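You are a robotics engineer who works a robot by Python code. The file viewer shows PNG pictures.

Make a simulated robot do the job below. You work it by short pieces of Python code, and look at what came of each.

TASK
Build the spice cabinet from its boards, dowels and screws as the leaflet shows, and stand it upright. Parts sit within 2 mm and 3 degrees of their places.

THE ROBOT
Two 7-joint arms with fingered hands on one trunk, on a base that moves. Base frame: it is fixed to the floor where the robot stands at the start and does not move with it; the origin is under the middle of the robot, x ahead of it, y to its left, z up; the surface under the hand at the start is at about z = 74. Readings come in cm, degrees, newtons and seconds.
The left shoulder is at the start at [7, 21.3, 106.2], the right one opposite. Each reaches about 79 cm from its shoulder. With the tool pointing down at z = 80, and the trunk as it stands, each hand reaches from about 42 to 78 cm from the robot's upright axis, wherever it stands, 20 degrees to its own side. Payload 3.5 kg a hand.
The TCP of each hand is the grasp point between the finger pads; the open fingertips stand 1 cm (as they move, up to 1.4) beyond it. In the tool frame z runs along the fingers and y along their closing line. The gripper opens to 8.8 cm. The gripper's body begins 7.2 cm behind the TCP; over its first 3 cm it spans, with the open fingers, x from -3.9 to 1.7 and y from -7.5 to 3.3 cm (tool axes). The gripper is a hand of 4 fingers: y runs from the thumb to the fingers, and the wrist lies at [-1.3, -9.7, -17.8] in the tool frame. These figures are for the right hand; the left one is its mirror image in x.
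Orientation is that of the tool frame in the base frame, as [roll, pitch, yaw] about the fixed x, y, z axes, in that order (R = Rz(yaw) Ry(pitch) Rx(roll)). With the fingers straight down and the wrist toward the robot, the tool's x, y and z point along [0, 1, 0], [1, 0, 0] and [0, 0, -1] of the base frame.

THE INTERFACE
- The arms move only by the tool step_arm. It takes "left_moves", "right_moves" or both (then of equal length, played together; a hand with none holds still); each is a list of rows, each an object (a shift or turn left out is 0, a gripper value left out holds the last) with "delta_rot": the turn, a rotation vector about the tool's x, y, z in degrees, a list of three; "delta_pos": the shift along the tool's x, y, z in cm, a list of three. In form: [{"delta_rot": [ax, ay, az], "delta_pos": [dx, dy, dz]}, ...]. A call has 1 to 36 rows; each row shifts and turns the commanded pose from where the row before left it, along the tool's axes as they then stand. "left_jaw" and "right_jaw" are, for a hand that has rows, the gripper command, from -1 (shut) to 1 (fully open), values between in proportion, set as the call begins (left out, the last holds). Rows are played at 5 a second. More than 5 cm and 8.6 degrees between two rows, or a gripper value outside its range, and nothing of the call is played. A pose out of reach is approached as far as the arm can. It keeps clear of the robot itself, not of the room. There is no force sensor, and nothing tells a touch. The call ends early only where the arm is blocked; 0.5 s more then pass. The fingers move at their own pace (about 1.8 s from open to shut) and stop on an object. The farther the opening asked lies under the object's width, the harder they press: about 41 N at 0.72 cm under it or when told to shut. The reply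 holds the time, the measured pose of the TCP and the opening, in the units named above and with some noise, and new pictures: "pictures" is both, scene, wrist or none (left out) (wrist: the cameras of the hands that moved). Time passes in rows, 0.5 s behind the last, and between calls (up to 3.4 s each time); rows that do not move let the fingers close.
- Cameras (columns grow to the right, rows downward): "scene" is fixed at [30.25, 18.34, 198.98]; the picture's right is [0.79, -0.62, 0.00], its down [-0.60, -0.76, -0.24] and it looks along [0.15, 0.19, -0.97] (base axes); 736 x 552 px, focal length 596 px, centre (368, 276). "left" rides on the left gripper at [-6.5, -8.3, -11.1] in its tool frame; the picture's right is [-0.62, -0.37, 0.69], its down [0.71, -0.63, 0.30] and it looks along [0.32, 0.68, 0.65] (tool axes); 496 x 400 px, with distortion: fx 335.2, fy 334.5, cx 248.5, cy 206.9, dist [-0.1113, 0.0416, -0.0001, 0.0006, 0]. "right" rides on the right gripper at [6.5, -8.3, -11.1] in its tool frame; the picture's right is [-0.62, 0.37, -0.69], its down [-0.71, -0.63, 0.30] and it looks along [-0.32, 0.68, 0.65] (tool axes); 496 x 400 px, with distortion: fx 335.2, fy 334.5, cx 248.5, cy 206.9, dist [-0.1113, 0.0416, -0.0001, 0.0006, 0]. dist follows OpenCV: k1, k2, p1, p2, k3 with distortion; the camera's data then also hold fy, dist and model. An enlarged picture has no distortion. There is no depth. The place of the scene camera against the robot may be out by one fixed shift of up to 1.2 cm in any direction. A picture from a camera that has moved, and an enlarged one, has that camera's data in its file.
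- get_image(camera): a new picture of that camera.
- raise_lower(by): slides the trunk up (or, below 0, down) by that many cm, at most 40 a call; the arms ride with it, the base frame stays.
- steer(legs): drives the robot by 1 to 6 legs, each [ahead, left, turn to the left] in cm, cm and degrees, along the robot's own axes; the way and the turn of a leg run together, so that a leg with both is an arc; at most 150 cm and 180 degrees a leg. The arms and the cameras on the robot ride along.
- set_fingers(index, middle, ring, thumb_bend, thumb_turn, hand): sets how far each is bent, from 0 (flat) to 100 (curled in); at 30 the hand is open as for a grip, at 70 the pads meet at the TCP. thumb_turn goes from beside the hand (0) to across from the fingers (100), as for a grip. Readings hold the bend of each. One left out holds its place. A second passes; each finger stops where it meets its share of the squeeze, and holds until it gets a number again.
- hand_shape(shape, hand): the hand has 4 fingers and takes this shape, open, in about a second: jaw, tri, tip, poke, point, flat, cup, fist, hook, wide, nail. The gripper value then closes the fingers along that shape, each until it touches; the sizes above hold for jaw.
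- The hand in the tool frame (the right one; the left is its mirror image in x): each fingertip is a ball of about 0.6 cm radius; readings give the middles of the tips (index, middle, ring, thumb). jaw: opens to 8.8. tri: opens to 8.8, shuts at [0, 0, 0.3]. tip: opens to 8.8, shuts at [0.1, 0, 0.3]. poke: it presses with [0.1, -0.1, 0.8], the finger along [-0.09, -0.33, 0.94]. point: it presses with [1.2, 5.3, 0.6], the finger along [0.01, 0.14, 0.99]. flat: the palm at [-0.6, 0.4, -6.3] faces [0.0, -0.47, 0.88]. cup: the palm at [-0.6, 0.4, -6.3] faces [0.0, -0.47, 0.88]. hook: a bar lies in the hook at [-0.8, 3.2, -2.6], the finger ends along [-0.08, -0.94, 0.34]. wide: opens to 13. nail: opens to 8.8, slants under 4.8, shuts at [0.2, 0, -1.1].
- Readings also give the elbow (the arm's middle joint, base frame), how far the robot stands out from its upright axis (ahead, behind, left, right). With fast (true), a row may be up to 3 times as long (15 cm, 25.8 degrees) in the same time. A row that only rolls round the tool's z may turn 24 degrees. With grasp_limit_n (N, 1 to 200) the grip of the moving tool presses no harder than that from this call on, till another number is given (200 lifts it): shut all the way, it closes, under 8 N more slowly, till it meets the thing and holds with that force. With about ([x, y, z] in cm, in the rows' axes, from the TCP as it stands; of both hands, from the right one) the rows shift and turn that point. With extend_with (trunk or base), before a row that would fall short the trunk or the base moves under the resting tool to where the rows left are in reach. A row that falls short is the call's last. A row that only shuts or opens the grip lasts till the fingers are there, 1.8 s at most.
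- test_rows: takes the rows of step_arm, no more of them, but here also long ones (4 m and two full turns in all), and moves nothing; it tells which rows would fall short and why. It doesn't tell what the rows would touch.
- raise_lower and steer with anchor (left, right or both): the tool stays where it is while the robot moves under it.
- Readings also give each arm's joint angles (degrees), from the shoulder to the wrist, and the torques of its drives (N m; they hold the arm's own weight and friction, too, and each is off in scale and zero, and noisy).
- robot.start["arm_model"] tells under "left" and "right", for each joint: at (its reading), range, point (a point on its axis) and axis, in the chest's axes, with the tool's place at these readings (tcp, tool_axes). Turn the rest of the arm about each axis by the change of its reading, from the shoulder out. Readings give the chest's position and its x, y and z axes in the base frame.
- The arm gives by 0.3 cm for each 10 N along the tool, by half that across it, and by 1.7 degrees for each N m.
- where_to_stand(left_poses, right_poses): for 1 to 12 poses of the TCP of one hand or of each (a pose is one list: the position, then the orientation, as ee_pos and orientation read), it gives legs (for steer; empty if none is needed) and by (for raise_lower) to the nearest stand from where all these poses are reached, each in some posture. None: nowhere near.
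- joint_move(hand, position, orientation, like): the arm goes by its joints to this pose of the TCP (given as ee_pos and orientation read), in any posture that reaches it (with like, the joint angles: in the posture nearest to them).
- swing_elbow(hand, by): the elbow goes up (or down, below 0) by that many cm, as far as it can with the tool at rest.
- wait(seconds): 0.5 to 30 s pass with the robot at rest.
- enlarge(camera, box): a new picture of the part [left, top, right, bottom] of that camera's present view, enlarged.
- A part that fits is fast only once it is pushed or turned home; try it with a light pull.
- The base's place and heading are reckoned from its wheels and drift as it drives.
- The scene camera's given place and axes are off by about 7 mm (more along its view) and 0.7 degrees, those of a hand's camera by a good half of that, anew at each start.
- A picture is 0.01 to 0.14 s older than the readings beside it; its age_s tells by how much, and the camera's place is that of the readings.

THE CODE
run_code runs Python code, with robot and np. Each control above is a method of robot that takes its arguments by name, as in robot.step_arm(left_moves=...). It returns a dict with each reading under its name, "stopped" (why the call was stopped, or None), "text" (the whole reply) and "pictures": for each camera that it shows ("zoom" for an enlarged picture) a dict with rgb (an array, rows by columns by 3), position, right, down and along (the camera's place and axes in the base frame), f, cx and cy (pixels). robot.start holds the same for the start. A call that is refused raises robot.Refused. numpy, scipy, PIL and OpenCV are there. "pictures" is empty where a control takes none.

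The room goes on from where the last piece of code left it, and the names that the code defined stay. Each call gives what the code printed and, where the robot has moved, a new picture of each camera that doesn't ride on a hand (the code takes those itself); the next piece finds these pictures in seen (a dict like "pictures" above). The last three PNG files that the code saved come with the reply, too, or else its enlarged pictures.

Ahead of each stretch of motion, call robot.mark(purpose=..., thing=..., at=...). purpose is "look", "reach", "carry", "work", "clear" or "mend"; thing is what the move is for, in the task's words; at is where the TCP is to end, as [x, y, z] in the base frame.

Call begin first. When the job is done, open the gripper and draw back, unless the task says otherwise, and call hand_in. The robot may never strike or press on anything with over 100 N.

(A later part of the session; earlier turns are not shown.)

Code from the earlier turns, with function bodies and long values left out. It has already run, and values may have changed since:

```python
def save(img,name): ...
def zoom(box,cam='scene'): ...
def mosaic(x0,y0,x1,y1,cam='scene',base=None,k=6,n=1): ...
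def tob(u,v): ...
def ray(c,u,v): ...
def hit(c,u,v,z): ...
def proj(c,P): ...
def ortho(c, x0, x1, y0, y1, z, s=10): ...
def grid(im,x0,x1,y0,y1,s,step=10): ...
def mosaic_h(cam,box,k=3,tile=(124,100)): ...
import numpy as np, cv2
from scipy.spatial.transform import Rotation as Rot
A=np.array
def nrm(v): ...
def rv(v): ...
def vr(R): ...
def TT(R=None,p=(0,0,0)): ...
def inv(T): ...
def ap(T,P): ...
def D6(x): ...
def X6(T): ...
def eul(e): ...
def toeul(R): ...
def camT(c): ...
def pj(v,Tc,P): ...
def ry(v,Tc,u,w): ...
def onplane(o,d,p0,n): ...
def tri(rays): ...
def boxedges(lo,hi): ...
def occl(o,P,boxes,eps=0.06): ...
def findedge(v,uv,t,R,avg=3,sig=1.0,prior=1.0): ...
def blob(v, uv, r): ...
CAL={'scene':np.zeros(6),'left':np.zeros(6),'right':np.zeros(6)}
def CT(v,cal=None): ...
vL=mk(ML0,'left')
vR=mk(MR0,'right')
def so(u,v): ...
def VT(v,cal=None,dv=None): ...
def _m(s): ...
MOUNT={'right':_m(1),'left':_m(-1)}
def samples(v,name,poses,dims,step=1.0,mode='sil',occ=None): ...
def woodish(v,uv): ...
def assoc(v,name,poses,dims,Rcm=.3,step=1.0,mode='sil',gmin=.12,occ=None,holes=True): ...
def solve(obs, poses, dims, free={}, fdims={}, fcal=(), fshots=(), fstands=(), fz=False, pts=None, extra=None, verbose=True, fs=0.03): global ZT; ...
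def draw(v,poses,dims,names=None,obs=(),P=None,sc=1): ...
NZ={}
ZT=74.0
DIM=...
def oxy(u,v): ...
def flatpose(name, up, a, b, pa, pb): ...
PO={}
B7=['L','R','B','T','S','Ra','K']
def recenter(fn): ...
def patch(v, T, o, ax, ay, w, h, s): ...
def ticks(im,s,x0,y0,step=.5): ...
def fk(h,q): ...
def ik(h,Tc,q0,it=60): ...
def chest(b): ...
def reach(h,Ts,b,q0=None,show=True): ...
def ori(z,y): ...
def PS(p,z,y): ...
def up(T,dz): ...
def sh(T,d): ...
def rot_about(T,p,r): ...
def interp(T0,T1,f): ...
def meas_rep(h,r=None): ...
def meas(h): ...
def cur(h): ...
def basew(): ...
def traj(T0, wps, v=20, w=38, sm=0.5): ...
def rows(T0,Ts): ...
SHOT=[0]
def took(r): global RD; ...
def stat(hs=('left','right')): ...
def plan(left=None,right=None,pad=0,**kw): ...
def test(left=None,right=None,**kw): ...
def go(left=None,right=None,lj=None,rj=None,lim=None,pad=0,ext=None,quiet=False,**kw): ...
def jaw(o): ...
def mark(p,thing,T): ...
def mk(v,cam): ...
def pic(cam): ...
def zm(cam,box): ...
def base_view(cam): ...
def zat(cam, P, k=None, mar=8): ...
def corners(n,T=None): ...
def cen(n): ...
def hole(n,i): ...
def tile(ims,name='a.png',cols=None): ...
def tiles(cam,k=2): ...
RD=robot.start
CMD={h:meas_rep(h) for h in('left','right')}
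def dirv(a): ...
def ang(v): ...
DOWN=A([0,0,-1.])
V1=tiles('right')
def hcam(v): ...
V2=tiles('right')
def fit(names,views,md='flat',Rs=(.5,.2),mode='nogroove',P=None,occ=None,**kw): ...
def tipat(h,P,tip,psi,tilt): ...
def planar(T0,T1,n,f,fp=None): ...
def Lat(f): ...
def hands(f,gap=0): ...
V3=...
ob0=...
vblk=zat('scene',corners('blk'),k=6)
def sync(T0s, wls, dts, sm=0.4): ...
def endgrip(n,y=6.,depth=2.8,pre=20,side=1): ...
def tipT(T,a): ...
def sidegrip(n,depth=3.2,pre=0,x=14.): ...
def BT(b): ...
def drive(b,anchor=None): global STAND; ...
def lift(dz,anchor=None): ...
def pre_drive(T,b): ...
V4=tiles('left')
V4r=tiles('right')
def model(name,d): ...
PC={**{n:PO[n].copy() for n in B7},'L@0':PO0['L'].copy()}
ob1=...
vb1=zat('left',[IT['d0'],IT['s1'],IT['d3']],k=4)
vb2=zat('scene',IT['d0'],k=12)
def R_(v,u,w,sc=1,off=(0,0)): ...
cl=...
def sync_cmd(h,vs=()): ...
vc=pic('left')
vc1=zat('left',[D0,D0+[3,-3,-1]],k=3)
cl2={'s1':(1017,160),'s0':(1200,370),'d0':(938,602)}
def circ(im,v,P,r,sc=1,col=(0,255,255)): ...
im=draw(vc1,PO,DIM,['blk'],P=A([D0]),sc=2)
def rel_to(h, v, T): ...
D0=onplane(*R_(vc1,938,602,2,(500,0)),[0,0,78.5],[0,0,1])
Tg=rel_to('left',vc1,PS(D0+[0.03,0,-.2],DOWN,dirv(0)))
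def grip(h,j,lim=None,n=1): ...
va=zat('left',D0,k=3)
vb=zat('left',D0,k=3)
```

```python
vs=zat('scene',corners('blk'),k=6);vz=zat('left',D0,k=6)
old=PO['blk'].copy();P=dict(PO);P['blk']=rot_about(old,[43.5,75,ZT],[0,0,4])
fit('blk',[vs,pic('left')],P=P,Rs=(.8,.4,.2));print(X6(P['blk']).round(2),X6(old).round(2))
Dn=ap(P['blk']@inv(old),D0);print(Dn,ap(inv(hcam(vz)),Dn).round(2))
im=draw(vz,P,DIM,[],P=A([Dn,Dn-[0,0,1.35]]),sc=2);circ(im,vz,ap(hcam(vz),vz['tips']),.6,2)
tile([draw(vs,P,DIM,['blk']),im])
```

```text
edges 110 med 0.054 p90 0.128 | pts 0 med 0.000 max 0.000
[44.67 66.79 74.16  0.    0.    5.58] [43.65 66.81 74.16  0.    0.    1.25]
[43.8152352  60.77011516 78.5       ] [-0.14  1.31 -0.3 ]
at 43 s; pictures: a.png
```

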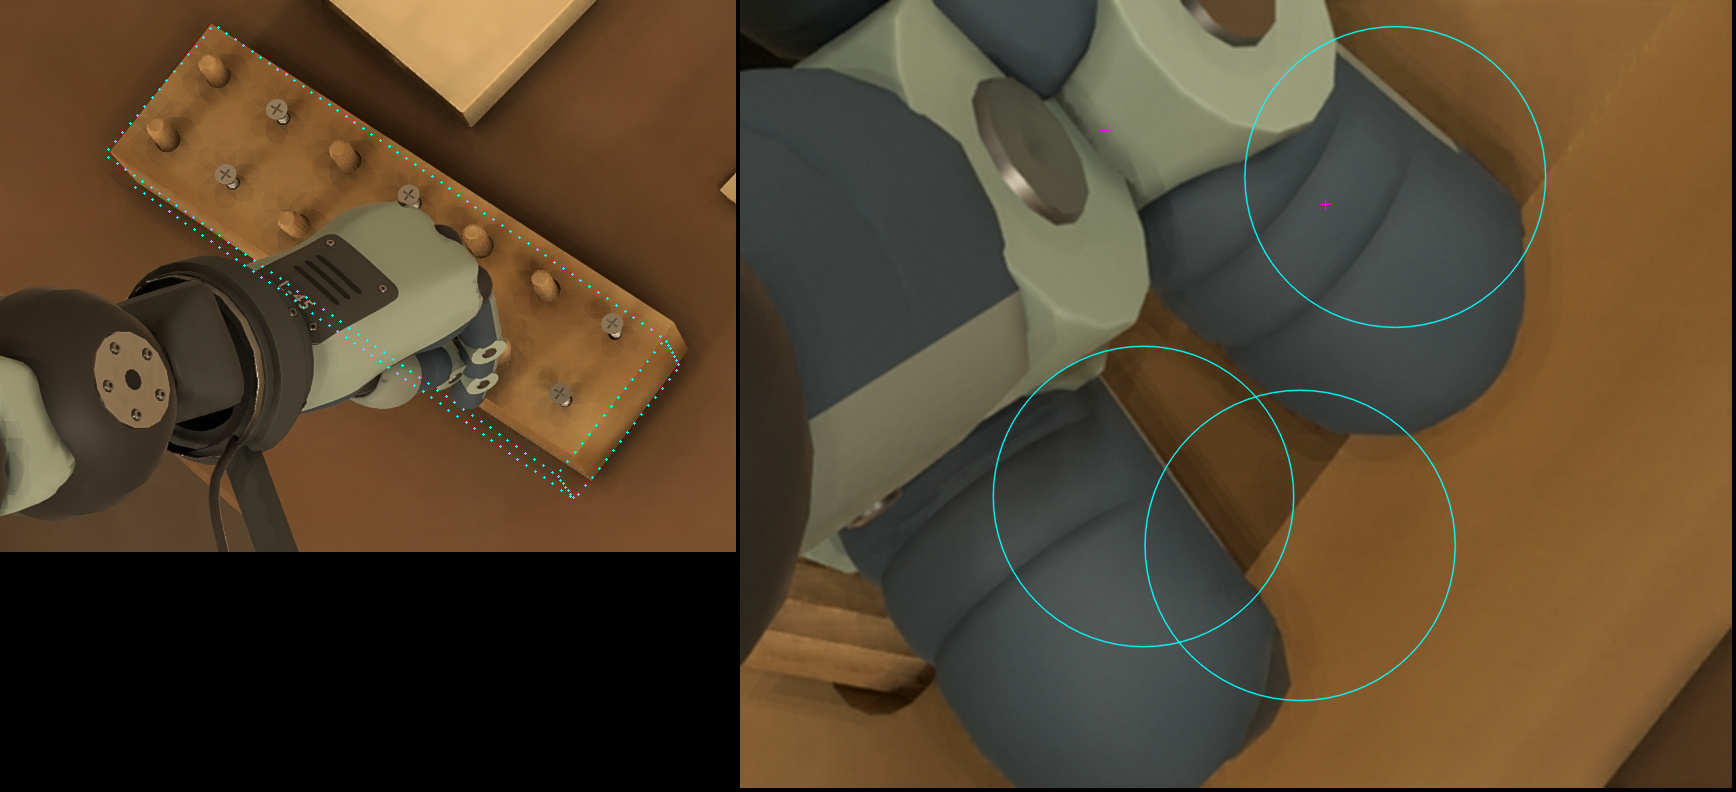

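```python
r=took(robot.wait(seconds=.5));print(r['text'][:700])
tile([pic('left'),zat('left',D0+[.5,0,0],k=2.5),zat('scene',D0+[1,0,1],k=12)])
```

```text
time_s: 46.9
left_ee_pos: [30.51, 67.91, 78.16]
left_orientation: [179.9, -0.3, 100.1]
left_opening: 0.0
left_shape: tri
left_bend: [71.0, 75.0, 97.0, 71.0, 100.0]
left_fingertips: [[-0.67, 0.0, 0.26], [0.85, -0.57, -0.05], [2.1, -0.47, -4.89], [-0.1, 1.31, -0.38]]
left_joint angles: [132.2, 55.1, 4.1, 86.3, 9.9, -4.3, -52.7]
left_joint torques: [10.89, -7.42, 4.41, -3.02, -0.71, 0.25, 0.02]
left_elbow: [-0.97, 61.62, 115.51]
right_ee_pos: [28.68, -2.9, 97.15]
right_orientation: [159.9, -0.2, 115.7]
right_opening: 8.76
right_shape: jaw
right_bend: [30.0, 30.0, 30.0, 30.0, 97.0]
right_fingertips: [[0.48, 5.0, 0.21], [-0.88, 4.96, 0.32], [-2.23, 4.99, -0.02], [-0.02, -4.96, 0.07]]
right_joint
at 47 s; pictures: scene, a.png
```

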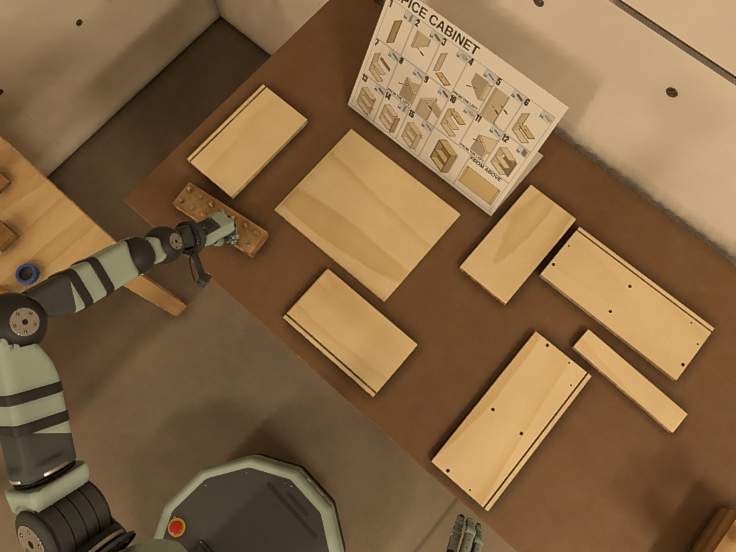

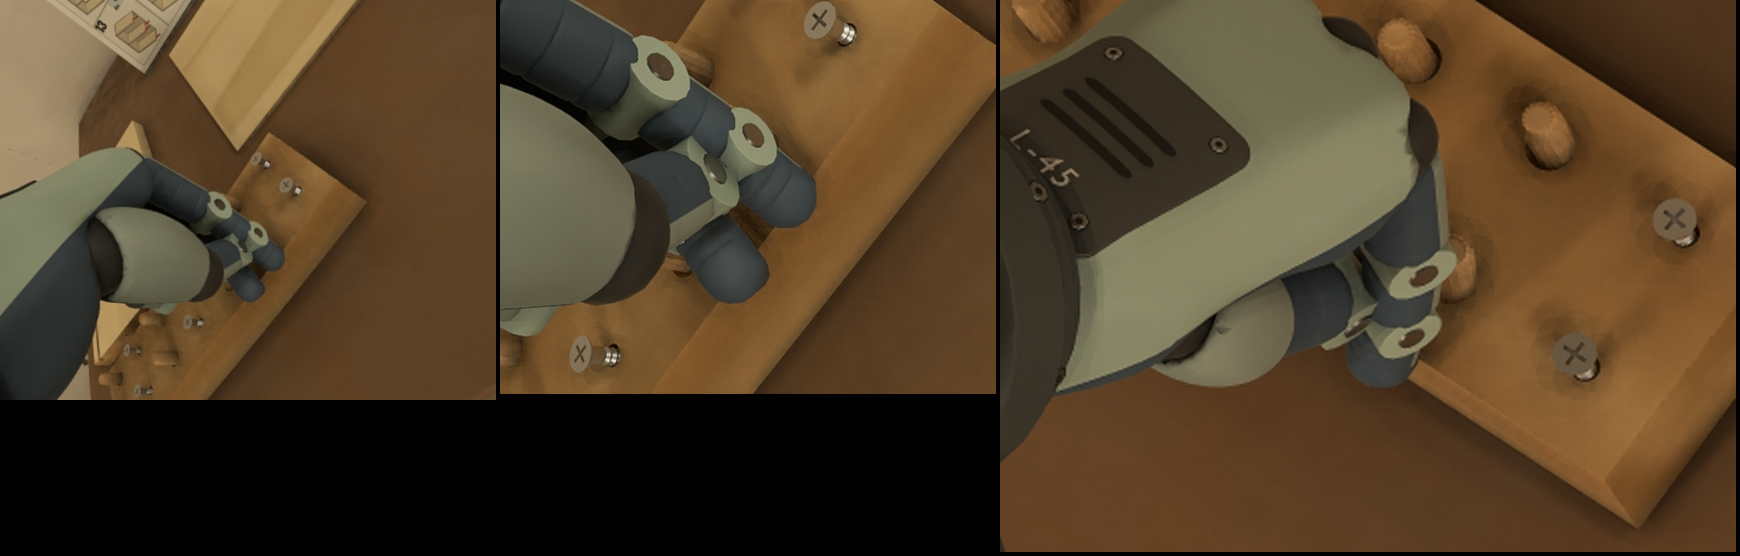

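```python
mark('mend','dowel',up(cur('left'),3.3))
go(left=[up(cur('left'),3.4)],v=6)
took(robot.hand_shape(shape='tip',hand='left'));print(RD['left_fingertips'],RD['left_bend'])
vs=zat('scene',corners('blk'),k=6)
P=dict(PO);P['blk']=rot_about(old,[43.5,76,ZT],[0,0,8])
vl=zat('left',D0+[2,0,0],k=2)
fit('blk',[vs,vl],P=P,Rs=(.9,.5,.2));print(X6(P['blk']).round(2),X6(old).round(2))
Dn=ap(P['blk']@inv(old),D0);print(Dn)
tile([draw(vs,P,DIM,['blk'],P=Dn),draw(vl,P,DIM,['blk'],P=Dn,sc=2)])
```

```text
left t 49 p [42.61 61.02 81.75] dp [0.07 0.1  0.1 ] dr [ 0.18  0.09 -0.18] open 0.0 q [139, 54, 2, 88, 13, -7, -52] elb [  9.  61. 117.]
[[-0.06, 4.7, 0.32], [0.78, -0.43, -3.77], [2.07, -0.6, -4.83], [0.08, -4.46, 0.25]] [32.0, 92.0, 96.0, 33.0, 99.0]
edges 137 med 0.024 p90 0.171 | pts 0 med 0.000 max 0.000
[45.02 66.83 74.16  0.    0.    7.61] [43.65 66.81 74.16  0.    0.    1.25]
[44.37899815 60.78174345 78.5       ]
at 50 s; pictures: scene, a.png
```

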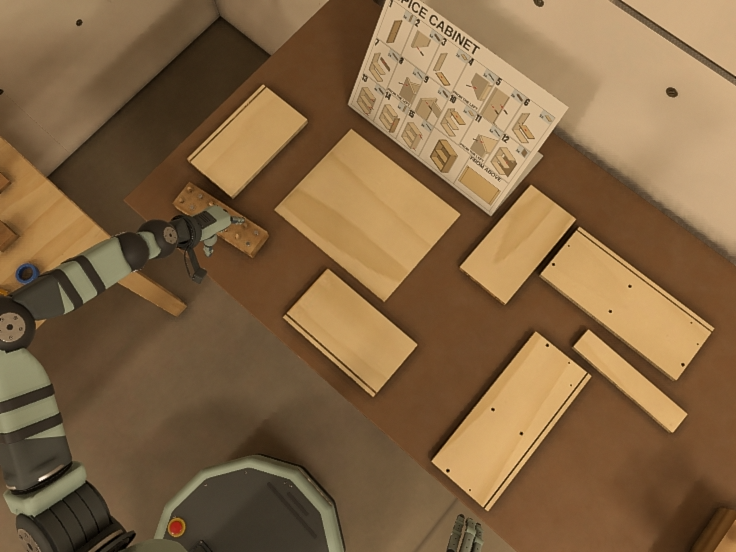

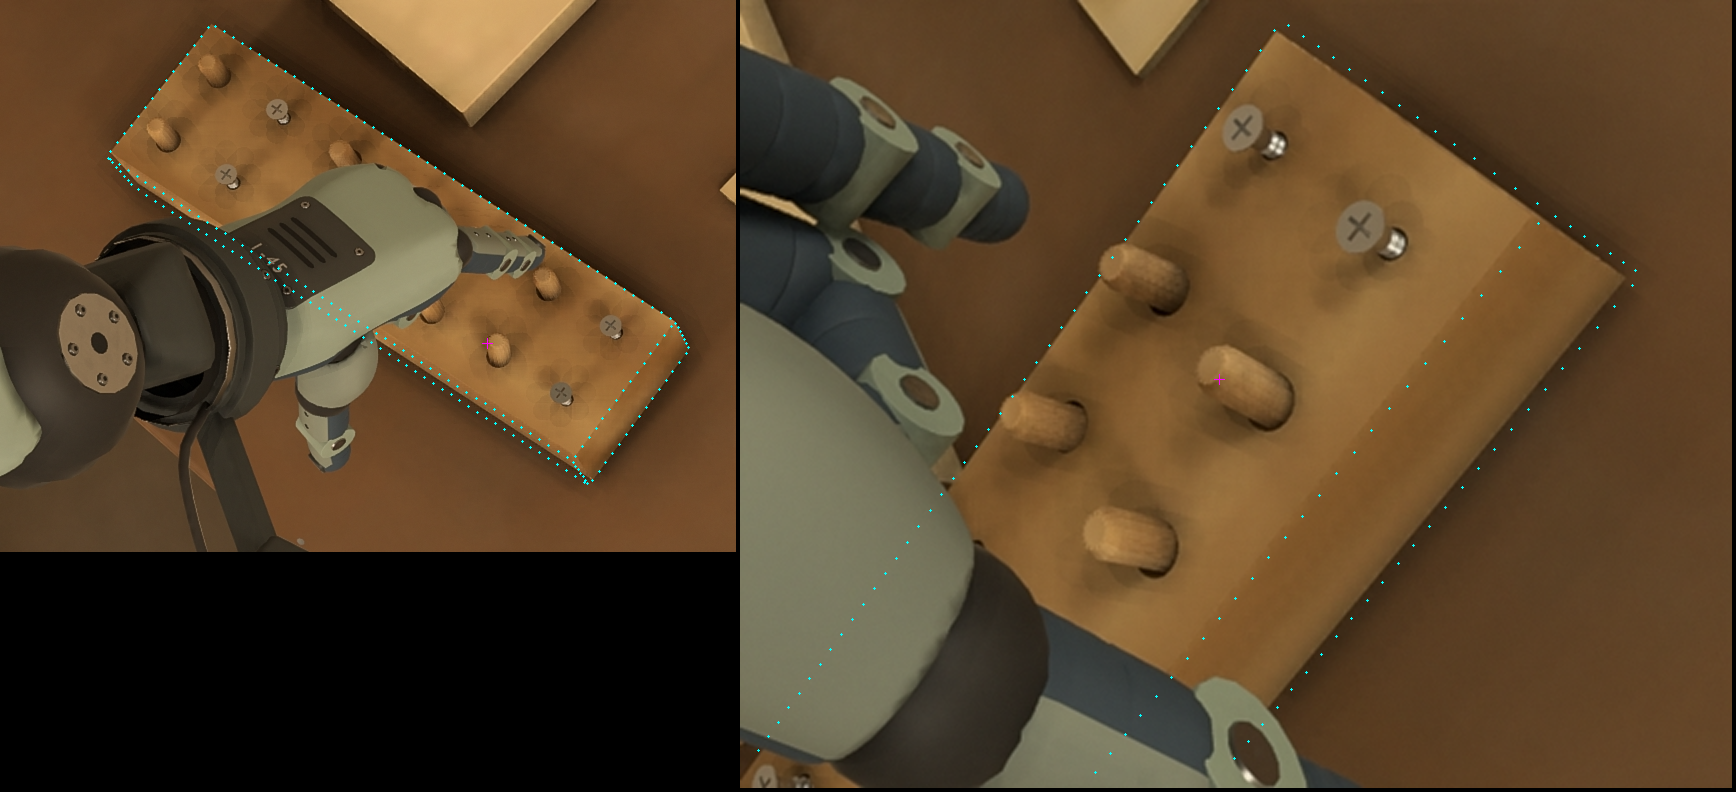

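```python
PC['blk@0']=old.copy();PC['blk']=P['blk'].copy()
def asc(vs,n,Rc,P=None,**k): return sum([assoc(v,n,P or PC,DIM,Rc,mode='nogroove',occ=[],**k) for v in vs],[])
def pobs(v,name,u,w,sc=1,off=(0,0),dist=None,s=.03):
    q=A([(u-off[0]+.5)/sc-.5,(w-off[1]+.5)/sc-.5]);return dict(k='p',v=v,b=name,q=q,w=(125 if v['cam']=='scene' else dist or 18)/v['f'],s=s,fs=.1,g=1)
PT={};op=[]
for k,c in cl2.items():
    a,b=cl[k];op+=[pobs(vb1,k,*a,2,dist=22),pobs(vb2,k,*b,1,(996,0)),pobs(vc1,k,*c,2,(500,0))];PT[k]=tri([R_(vb1,*a,2),R_(vb2,*b,1,(996,0))])[0]
for k,a,b in(('s0b',(561,393),(1359,226)),('s1b',(611,326),(1242,128))):
    op+=[pobs(vs,k,*a),pobs(vl,k,*b,2,(740,0))];PT[k]=tri([R_(vs,*a),R_(vl,*b,2,(740,0))])[0]
def calib(obs,**kw):
    solve(obs,PC,DIM,{n:'flat' for n in {o['b'] for o in obs if o['k'] in 'eh'}},fcal=CAL.keys(),fz=True,fshots=list({o['v']['shot'] for o in obs if o['v']['shot']}),fstands=sorted({o['v']['stand'] for o in obs if o['v']['cam']!='scene'}-{0}),pts=PT,**kw)
    print(round(ZT,2),{k:v.round(2).tolist() for k,v in CAL.items()},solve.sd['z'].round(2),solve.sd[('c','left')].round(2),solve.sd[('c','right')].round(2))
for Rc in(.3,.15):
    ob2=asc([vblk,V4[3],vb1,vb2,vc1],'blk@0',Rc,step=.7)+asc([vs,vl],'blk',Rc,step=.7)
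    calib(ob0+ob1+ob2+op,fdims={'bh':.3,'bl':.3,'bw':.3},fs=Rc/5)
print(DIM['bh'],DIM['bl'],DIM['bw'],{k:v.round(2) for k,v in PT.items()},{k:v.round(2).tolist() for k,v in NZ.items()})
for n in B7+['blk']: PO[n]=PC[n].copy()
print(tri([R_(vs,497,343),R_(vl,1217,367,2,(740,0))]))
vl2=zat('left',Dn,k=6);vs2=zat('scene',Dn,k=16);tile([vl2,vs2])
```

```text
edges 2735 med 0.013 p90 0.039 | pts 77 med 0.007 max 0.114
74.04 {'scene': [0.42, 0.47, 0.72, 0.92, -0.62, 0.19], 'left': [0.02, 0.12, 0.01, 0.25, 0.06, 0.15], 'right': [0.11, -0.08, -0.16, 0.16, 0.06, 0.05]} [0.16] [0.11 0.09 0.15 0.08 0.07 0.08] [0.15 0.09 0.1  0.08 0.06 0.07]
edges 2707 med 0.011 p90 0.038 | pts 77 med 0.006 max 0.106
74.09 {'scene': [0.42, 0.47, 0.66, 0.91, -0.63, 0.15], 'left': [0.04, 0.11, -0.01, 0.18, 0.03, 0.12], 'right': [0.15, -0.07, -0.2, 0.19, 0.04, 0.02]} [0.16] [0.11 0.09 0.15 0.08 0.07 0.08] [0.15 0.09 0.1  0.08 0.06 0.07]
3.0581653214331164 21.062302097273978 6.218496959241859 {'s1': array([45.59, 57.81, 78.05]), 's0': array([42.59, 57.74, 78.01]), 'd0': array([42.41, 60.75, 78.57]), 's0b': array([44.86, 57.69, 77.98]), 's1b': array([47.83, 58.09, 77.98])} {'L0': [0.02, 0.03, 0.07, 0.1, -0.07, -0.02], 'R0': [0.02, 0.0, -0.0, -0.01, 0.05, -0.01], 'R2': [-0.06, 0.06, -0.01, -0.03, -0.03, 0.06], 'R3': [0.03, -0.06, -0.02, 0.03, -0.08, -0.1], 'R8': [-0.04, -0.04, -0.04, 0.03, 0.0, -0.01], 'L8': [0.05, 0.01, -0.06, -0.09, 0.04, -0.03], 'R12': [0.05, 0.04, 0.07, -0.03, 0.06, 0.05], 'L12': [0.01, -0.06, 0.04, 0.03, 0.01, 0.04], 'L18': [-0.09, -0.02, -0.01, -0.03, 0.0, 0.04], 'L13': [0.01, 0.03, -0.04, -0.02, 0.0, -0.0]}
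(array([44.67018169, 60.54909377, 78.38635275]), [0.01581278347489355, 0.01581278347488547])
at 50 s; pictures: a.png
```

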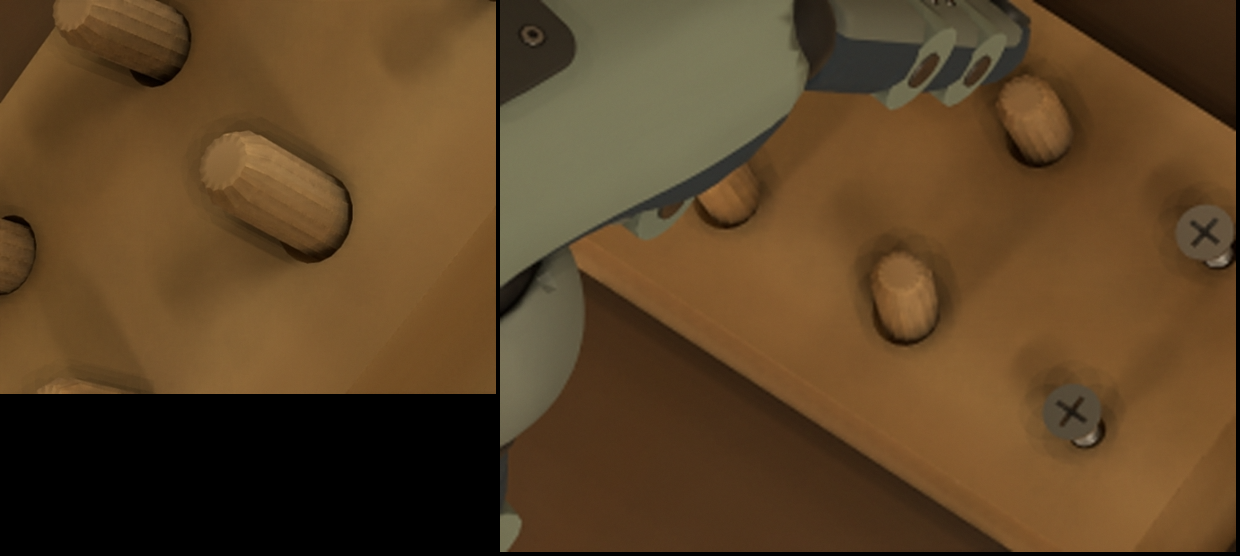

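```python
def hcam(v): return VT(v)@inv(D6(CAL[v['cam']]))@inv(MOUNT[v['cam']])
top=tri([R_(vl2,226,161),R_(vs2,903,275,1,(500,0))]);print(top)
top=onplane(*R_(vl2,226,161),[0,0,78.5],[0,0,1]);bas=onplane(*R_(vl2,312,214),[0,0,ZT+DIM['bh']],[0,0,1]);ax=nrm(bas-top);print(top,bas,ax)
ax=nrm(ax+DOWN)
Tw=PS(top+ax*.2,ax,dirv(0));Tg=rel_to('left',vl2,Tw)
mark('reach','dowel',Tw)
go(left=[(Tg@TT(None,[0,0,-2.6]),3)],lj=jaw(1.6),pad=3,quiet=True)
go(left=[(Tg,3)]);print(RD['left_fingertips'])
va=zat('left',top,k=4);im=draw(va,PO,DIM,[],P=A([top,ap(hcam(va),[0,0,-.2])]),sc=2);circ(im,va,ap(hcam(va),va['tips']),.6,2);tile([im])
```

```text
(array([44.72449237, 60.57333478, 78.43358839]), [0.02302748336806468, 0.02302748336806427])
[44.67998967 60.5693403  78.5       ] [44.48050784 60.68649773 77.15133151] [-0.14578105  0.08561848 -0.98560507]
left t 54 p [44.75 60.62 78.28] dp [ 0.03 -0.02  0.  ] dr [-0.26 -0.2   0.22] open 1.65 q [126, 48, 7, 79, 13, -10, -48] elb [ 13.  58. 115.]
[[0.03, 1.31, 0.24], [0.72, -0.28, -3.88], [2.07, -0.6, -4.83], [-0.03, -1.55, 0.22]]
at 54 s; pictures: scene, a.png
```

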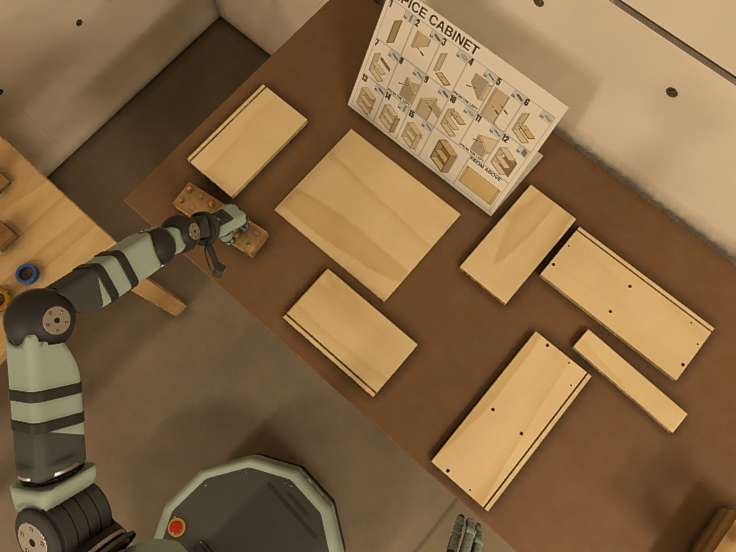

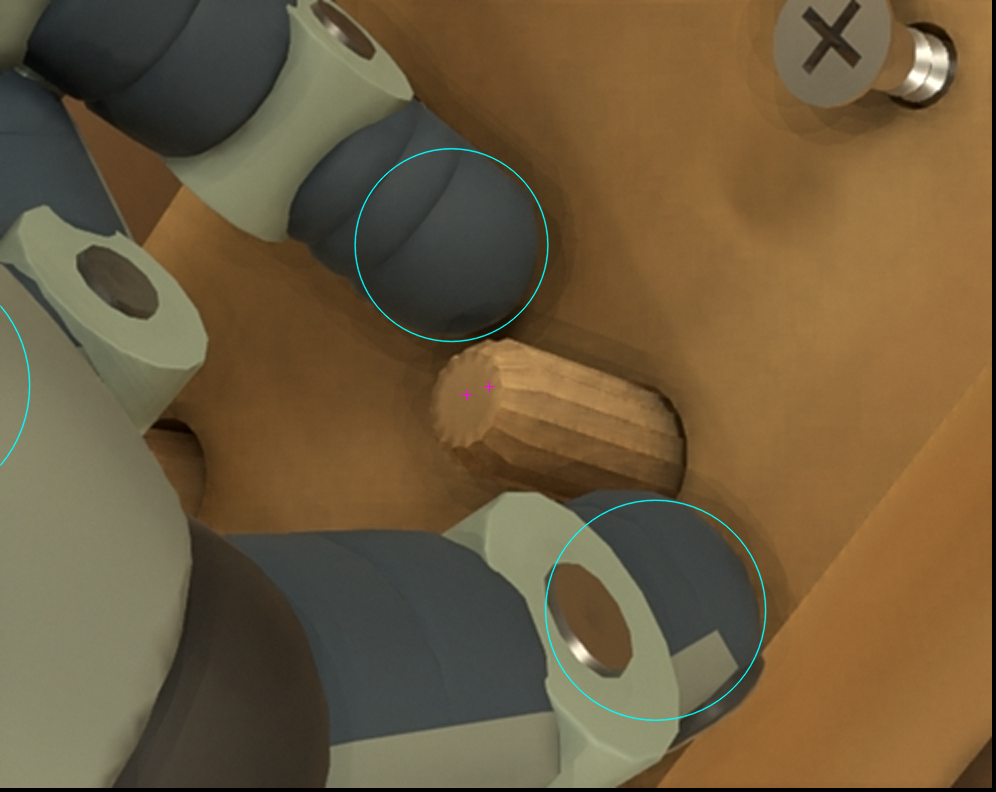

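```python
o,dd=R_(va,467,395,2);Hh=hcam(va)
for z in(78.4,78.5): print(ap(inv(Hh),onplane(o,dd,[0,0,z],[0,0,1])).round(2))
p=ap(inv(Hh),onplane(o,dd,[0,0,78.47],[0,0,1]))
go(left=[(cur('left')@TT(None,[p[0]+.02,p[1]+.08,.08]),3)],quiet=True,sm=.2)
grip('left',-1,8);stat('left')
vb=zat('left',top,k=4);im=draw(vb,PO,DIM,[],sc=2);circ(im,vb,ap(hcam(vb),vb['tips']),.6,2);tile([im])
```

```text
[ 0.19  0.12 -0.14]
[ 0.14  0.04 -0.24]
left open 0.03 [[-0.13, 0.74, 0.44], [0.72, -0.28, -4.46], [2.06, -0.64, -4.96], [-0.02, -0.79, 0.23]] [67.0, 96.0, 98.0, 70.0, 100.0]
left t 57 p [44.76 60.83 78.32] dp [-0.1   0.    0.12] dr [-0.26 -0.2   0.22] open 0.03 q [126, 48, 7, 78, 13, -10, -48] elb [ 14.  58. 115.]
at 57 s; pictures: scene, a.png
```

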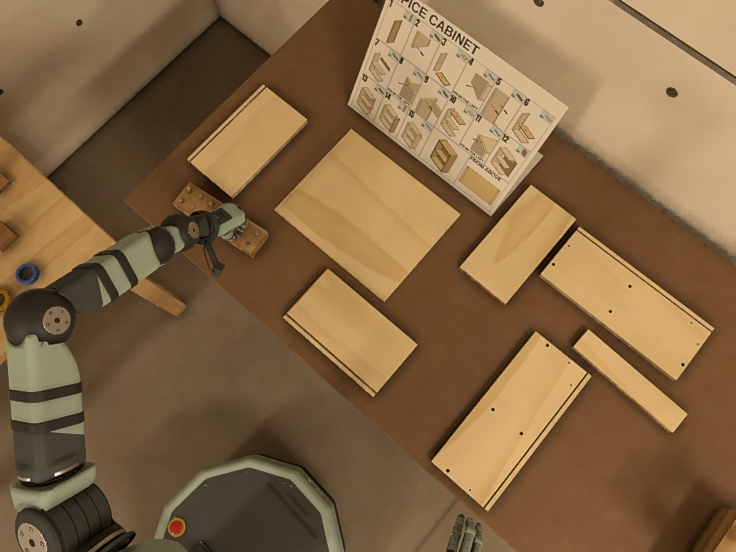

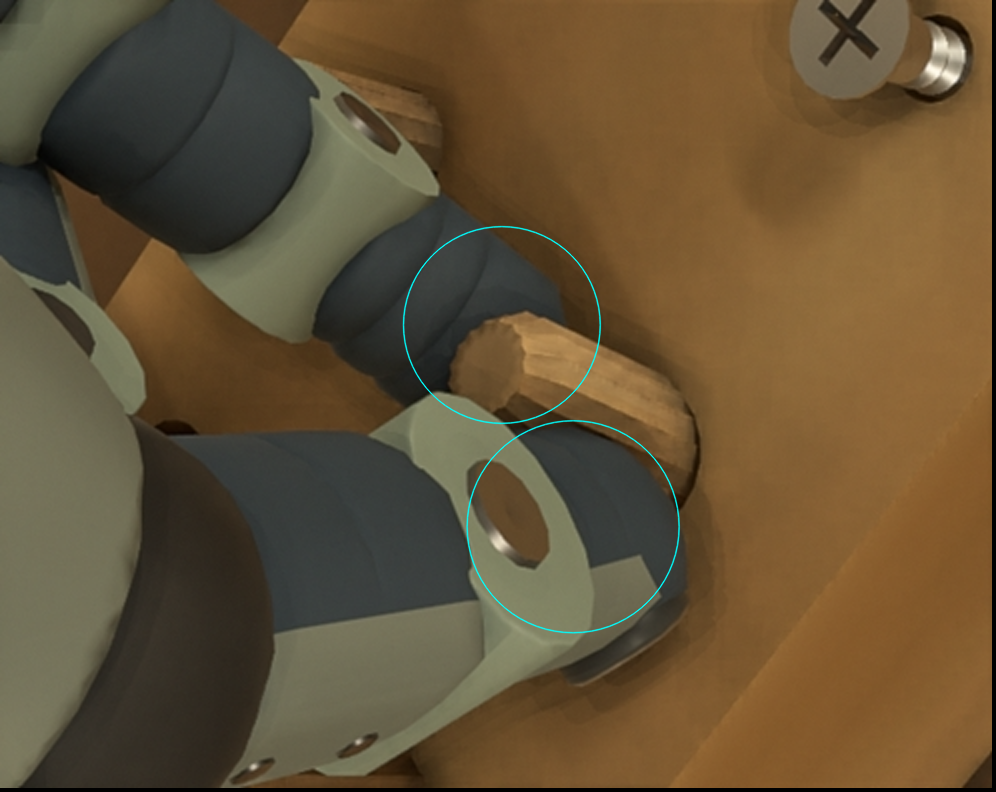

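```python
r=took(robot.wait(seconds=.5));print(RD['left_opening'],RD['left_fingertips'],RD['left_bend'])
vb=zat('left',top,k=4);im=draw(vb,PO,DIM,[],sc=2);circ(im,vb,ap(hcam(vb),vb['tips']),.6,2);tile([im,zat('scene',top,k=20)])
```

```text
0.0 [[-0.16, 0.45, 0.37], [0.65, -0.31, -4.36], [2.11, -0.61, -4.96], [-0.03, -0.28, 0.2]] [70.0, 95.0, 97.0, 70.0, 100.0]
at 62 s; pictures: scene, a.png
```

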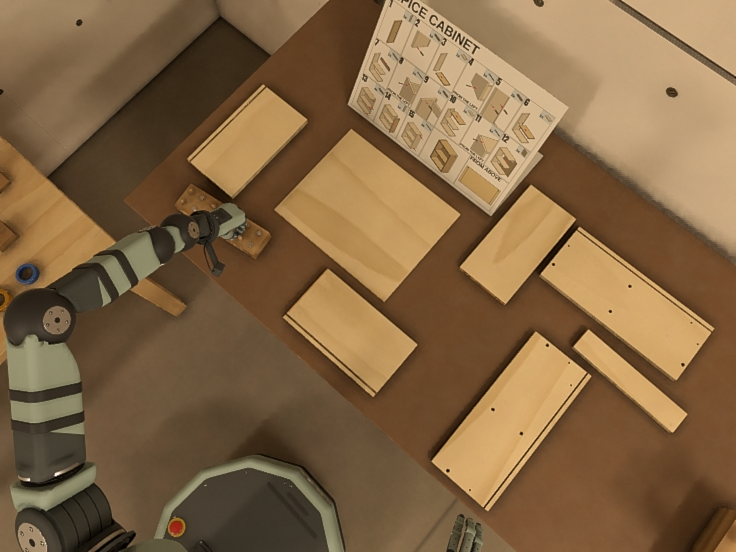

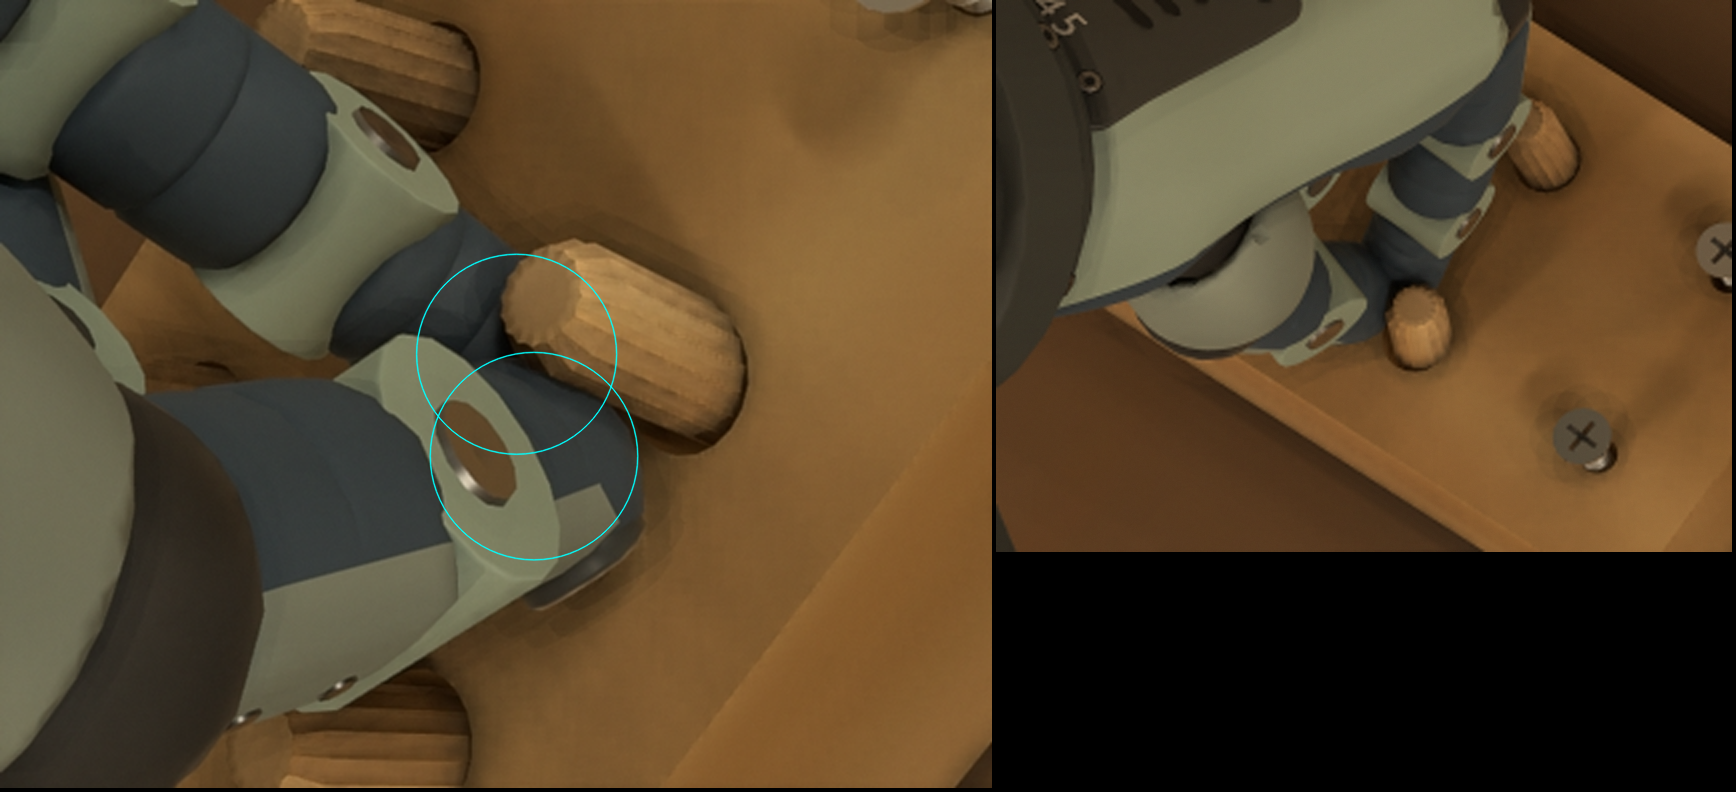

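```python
mark('mend','dowel',up(cur('left'),3.3))
T=sh(cur('left'),[0,.15,3.3]);T[:3,:3]=ori(DOWN,dirv(0))
go(left=[sh(cur('left'),[0,.15,1.5]),T],v=6)
took(robot.hand_shape(shape='tri',hand='left'))
vl2=zat('left',top+[0,-.6,0],k=5);vs2=zat('scene',top+[0,-.6,0],k=16);tile([vl2,vs2])
```

```text
left t 64 p [44.91 60.9  81.37] dp [ 0.05 -0.08 -0.13] dr [ 0.1   0.1  -0.02] open 0.0 q [133, 52, 7, 82, 14, -9, -51] elb [ 11.  60. 117.]
at 65 s; pictures: scene, a.png
```

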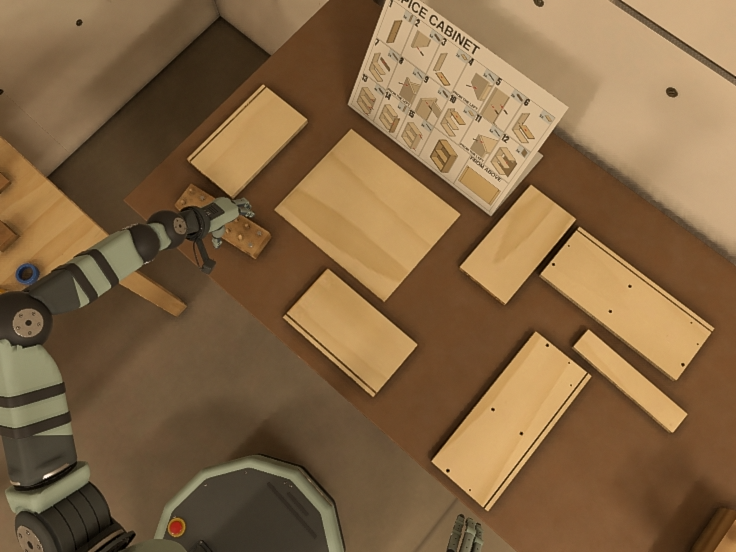

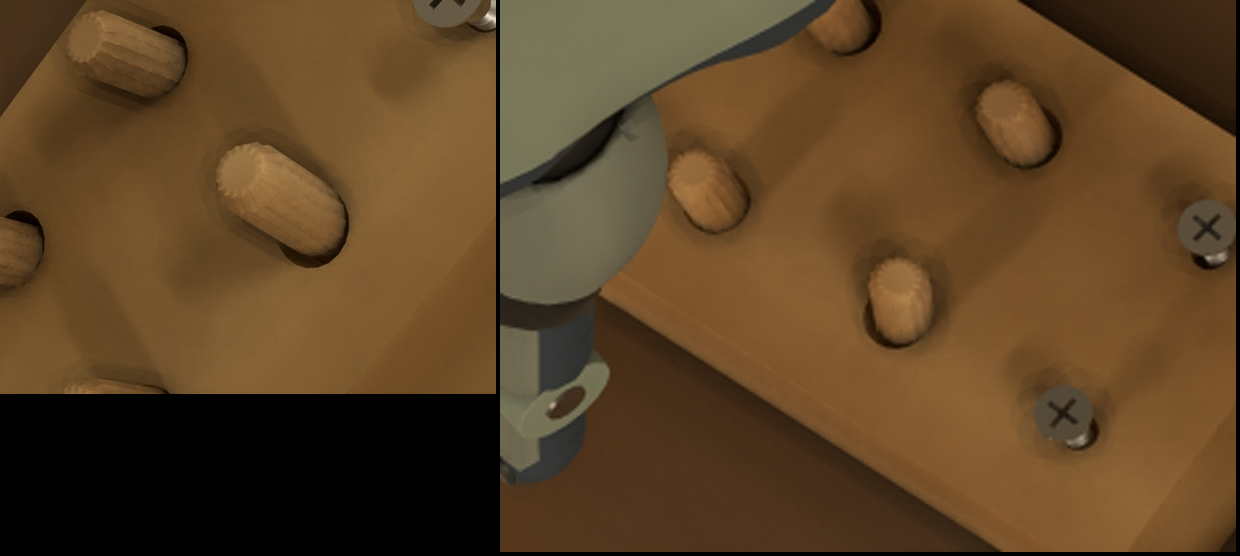

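```python
print(tri([R_(vl2,238,172),R_(vs2,899,279,1,(500,0))]))
top=onplane(*R_(vl2,238,172),[0,0,78.45],[0,0,1]);bas=onplane(*R_(vl2,312,228),[0,0,ZT+DIM['bh']],[0,0,1]);print(top,bas)
c=.5*top+.5*bas;c[2]=78.25
Tw=PS(c,DOWN,dirv(0))@TT(None,[0,-.05,0]);Tg=rel_to('left',vl2,Tw)
mark('reach','dowel',Tw)
go(left=[(up(Tg,2.6),3)],lj=jaw(1.5),pad=3,quiet=True)
go(left=[(Tg,3)]);print(RD['left_fingertips'],RD['left_bend'])
va=zat('left',top,k=4);im=draw(va,PO,DIM,[],P=A([top,bas]),sc=2);circ(im,va,ap(hcam(va),va['tips']),.6,2);circ(im,va,ap(hcam(va),[[0,.05,-.2],[0,.05,1.1]]),.05,2,(0,255,0))
vs=zat('scene',top,k=20);im2=draw(vs,PO,DIM,[],P=A([top,bas]));circ(im2,vs,ap(hcam(va),va['tips']),.6)
tile([im,im2])
```

```text
(array([44.89027067, 59.83276325, 78.59683341]), [0.01214379396979502, 0.012143793969787204])
[44.97584182 59.87691634 78.45      ] [44.63495673 60.03548317 77.15133151]
left t 69 p [44.65 60.05 78.3 ] dp [-0.05 -0.03 -0.03] dr [ 0.07  0.14 -0.1 ] open 1.47 q [127, 52, 8, 82, 11, -6, -50] elb [ 12.  60. 115.]
[[-0.71, 1.27, 0.33], [0.75, 1.3, 0.28], [2.11, -0.6, -4.48], [-0.02, -1.31, 0.29]] [63.0, 63.0, 95.0, 63.0, 100.0]
at 70 s; pictures: scene, a.png
```

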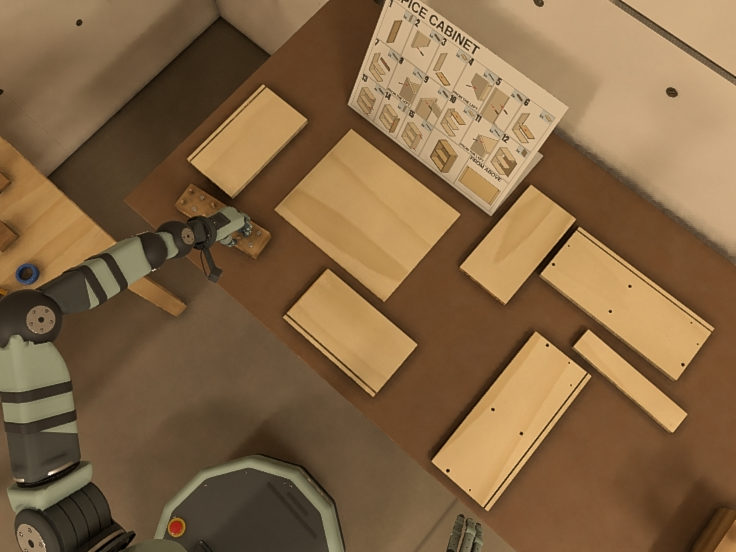

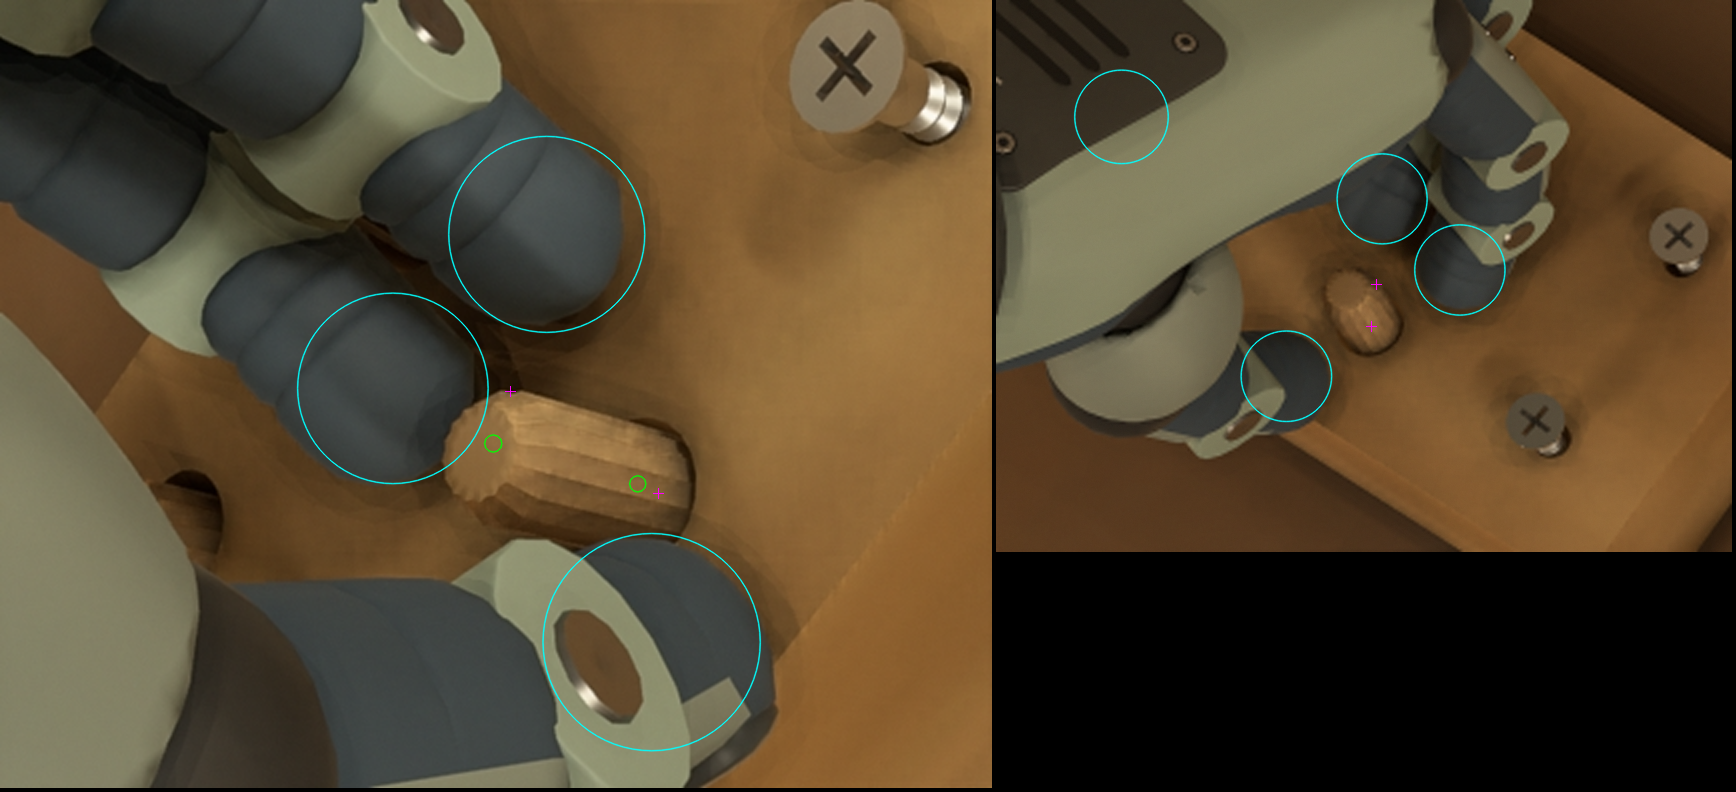

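```python
grip('left',jaw(.2),4,n=4);stat('left')
def look_tips(h,P,k=4):
    va=zat(h,P,k=k);im=draw(va,PO,DIM,[],sc=2);circ(im,va,ap(hcam(va),va['tips']),.6,2);return va,im
va,im=look_tips('left',top);tile([im,zat('scene',top,k=20)])
```

```text
left open 0.41 [[-0.71, 0.61, 0.24], [0.64, 0.73, 0.29], [2.05, -0.57, -5.13], [0.0, -0.64, 0.16]] [70.0, 70.0, 98.0, 68.0, 100.0]
left t 75 p [44.67 60.04 78.32] dp [-0.03 -0.05 -0.01] dr [ 0.07  0.14 -0.1 ] open 0.41 q [127, 52, 8, 82, 10, -6, -50] elb [ 12.  60. 115.]
at 75 s; pictures: scene, a.png
```

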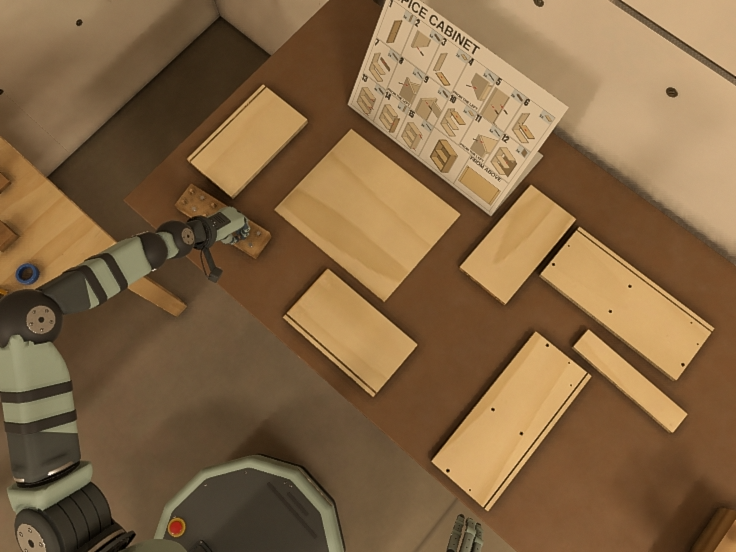

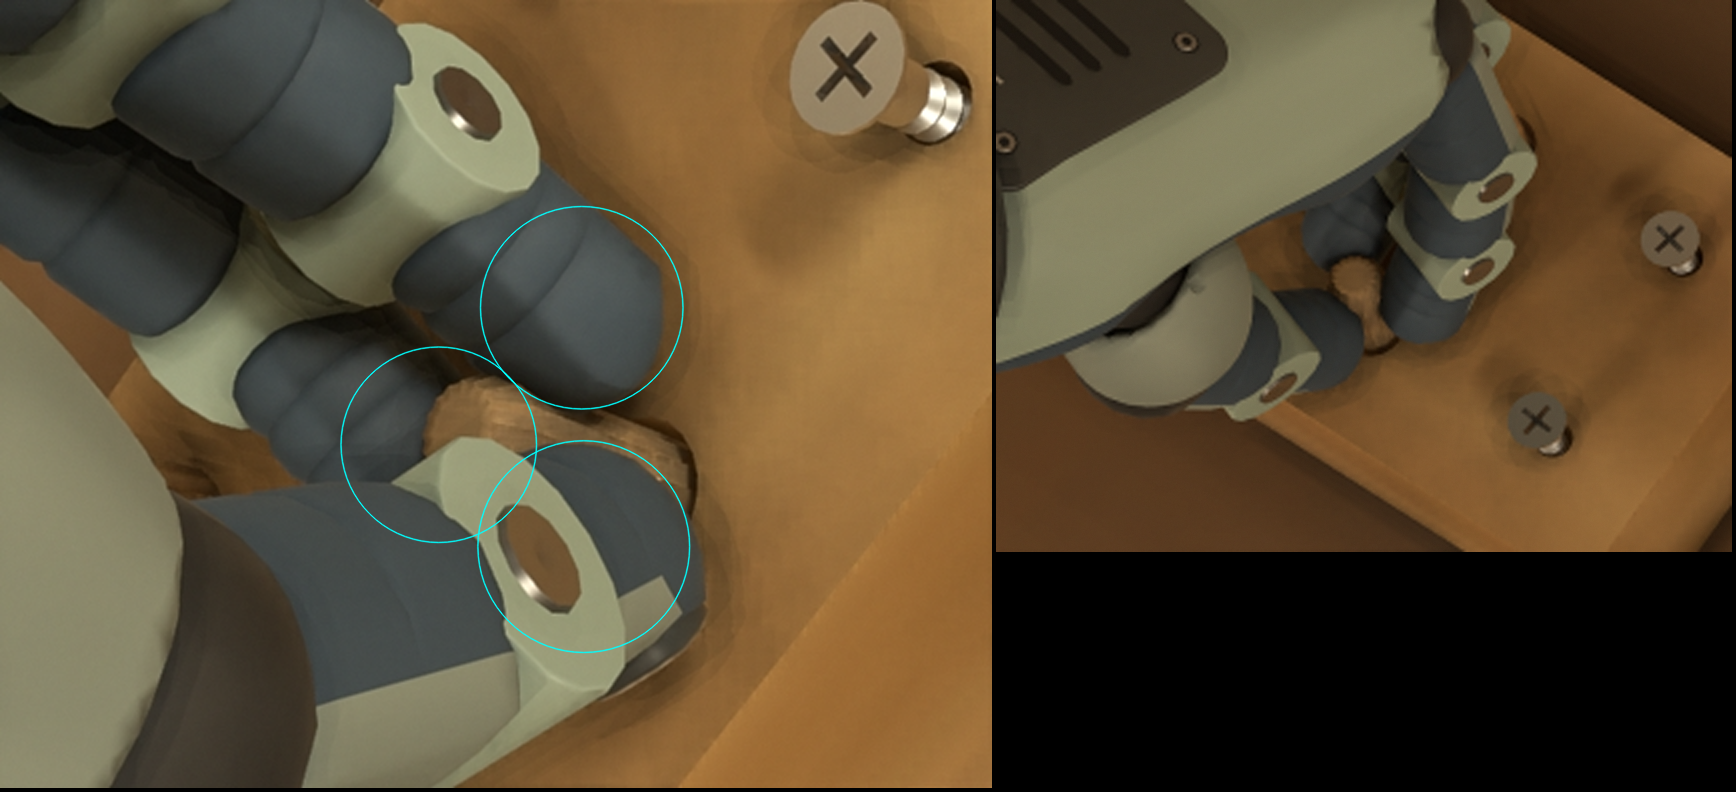

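```python
mark('carry','dowel',hole('L',0)+[0,0,2])
go(left=[up(cur('left'),1.1)],v=3);print(RD['left_fingertips'],RD['left_bend'])
va,im=look_tips('left',top+[0,0,.5]);tile([im,zat('scene',top,k=20)])
```

```text
left t 77 p [44.66 60.03 79.38] dp [-0.04 -0.05 -0.05] dr [ 0.07  0.14 -0.1 ] open 0.38 q [130, 52, 8, 83, 12, -6, -50] elb [ 12.  60. 116.]
[[-0.71, 0.61, 0.24], [0.64, 0.73, 0.29], [2.11, -0.49, -5.13], [0.0, -0.64, 0.16]] [70.0, 70.0, 99.0, 68.0, 100.0]
at 77 s; pictures: scene, a.png
```

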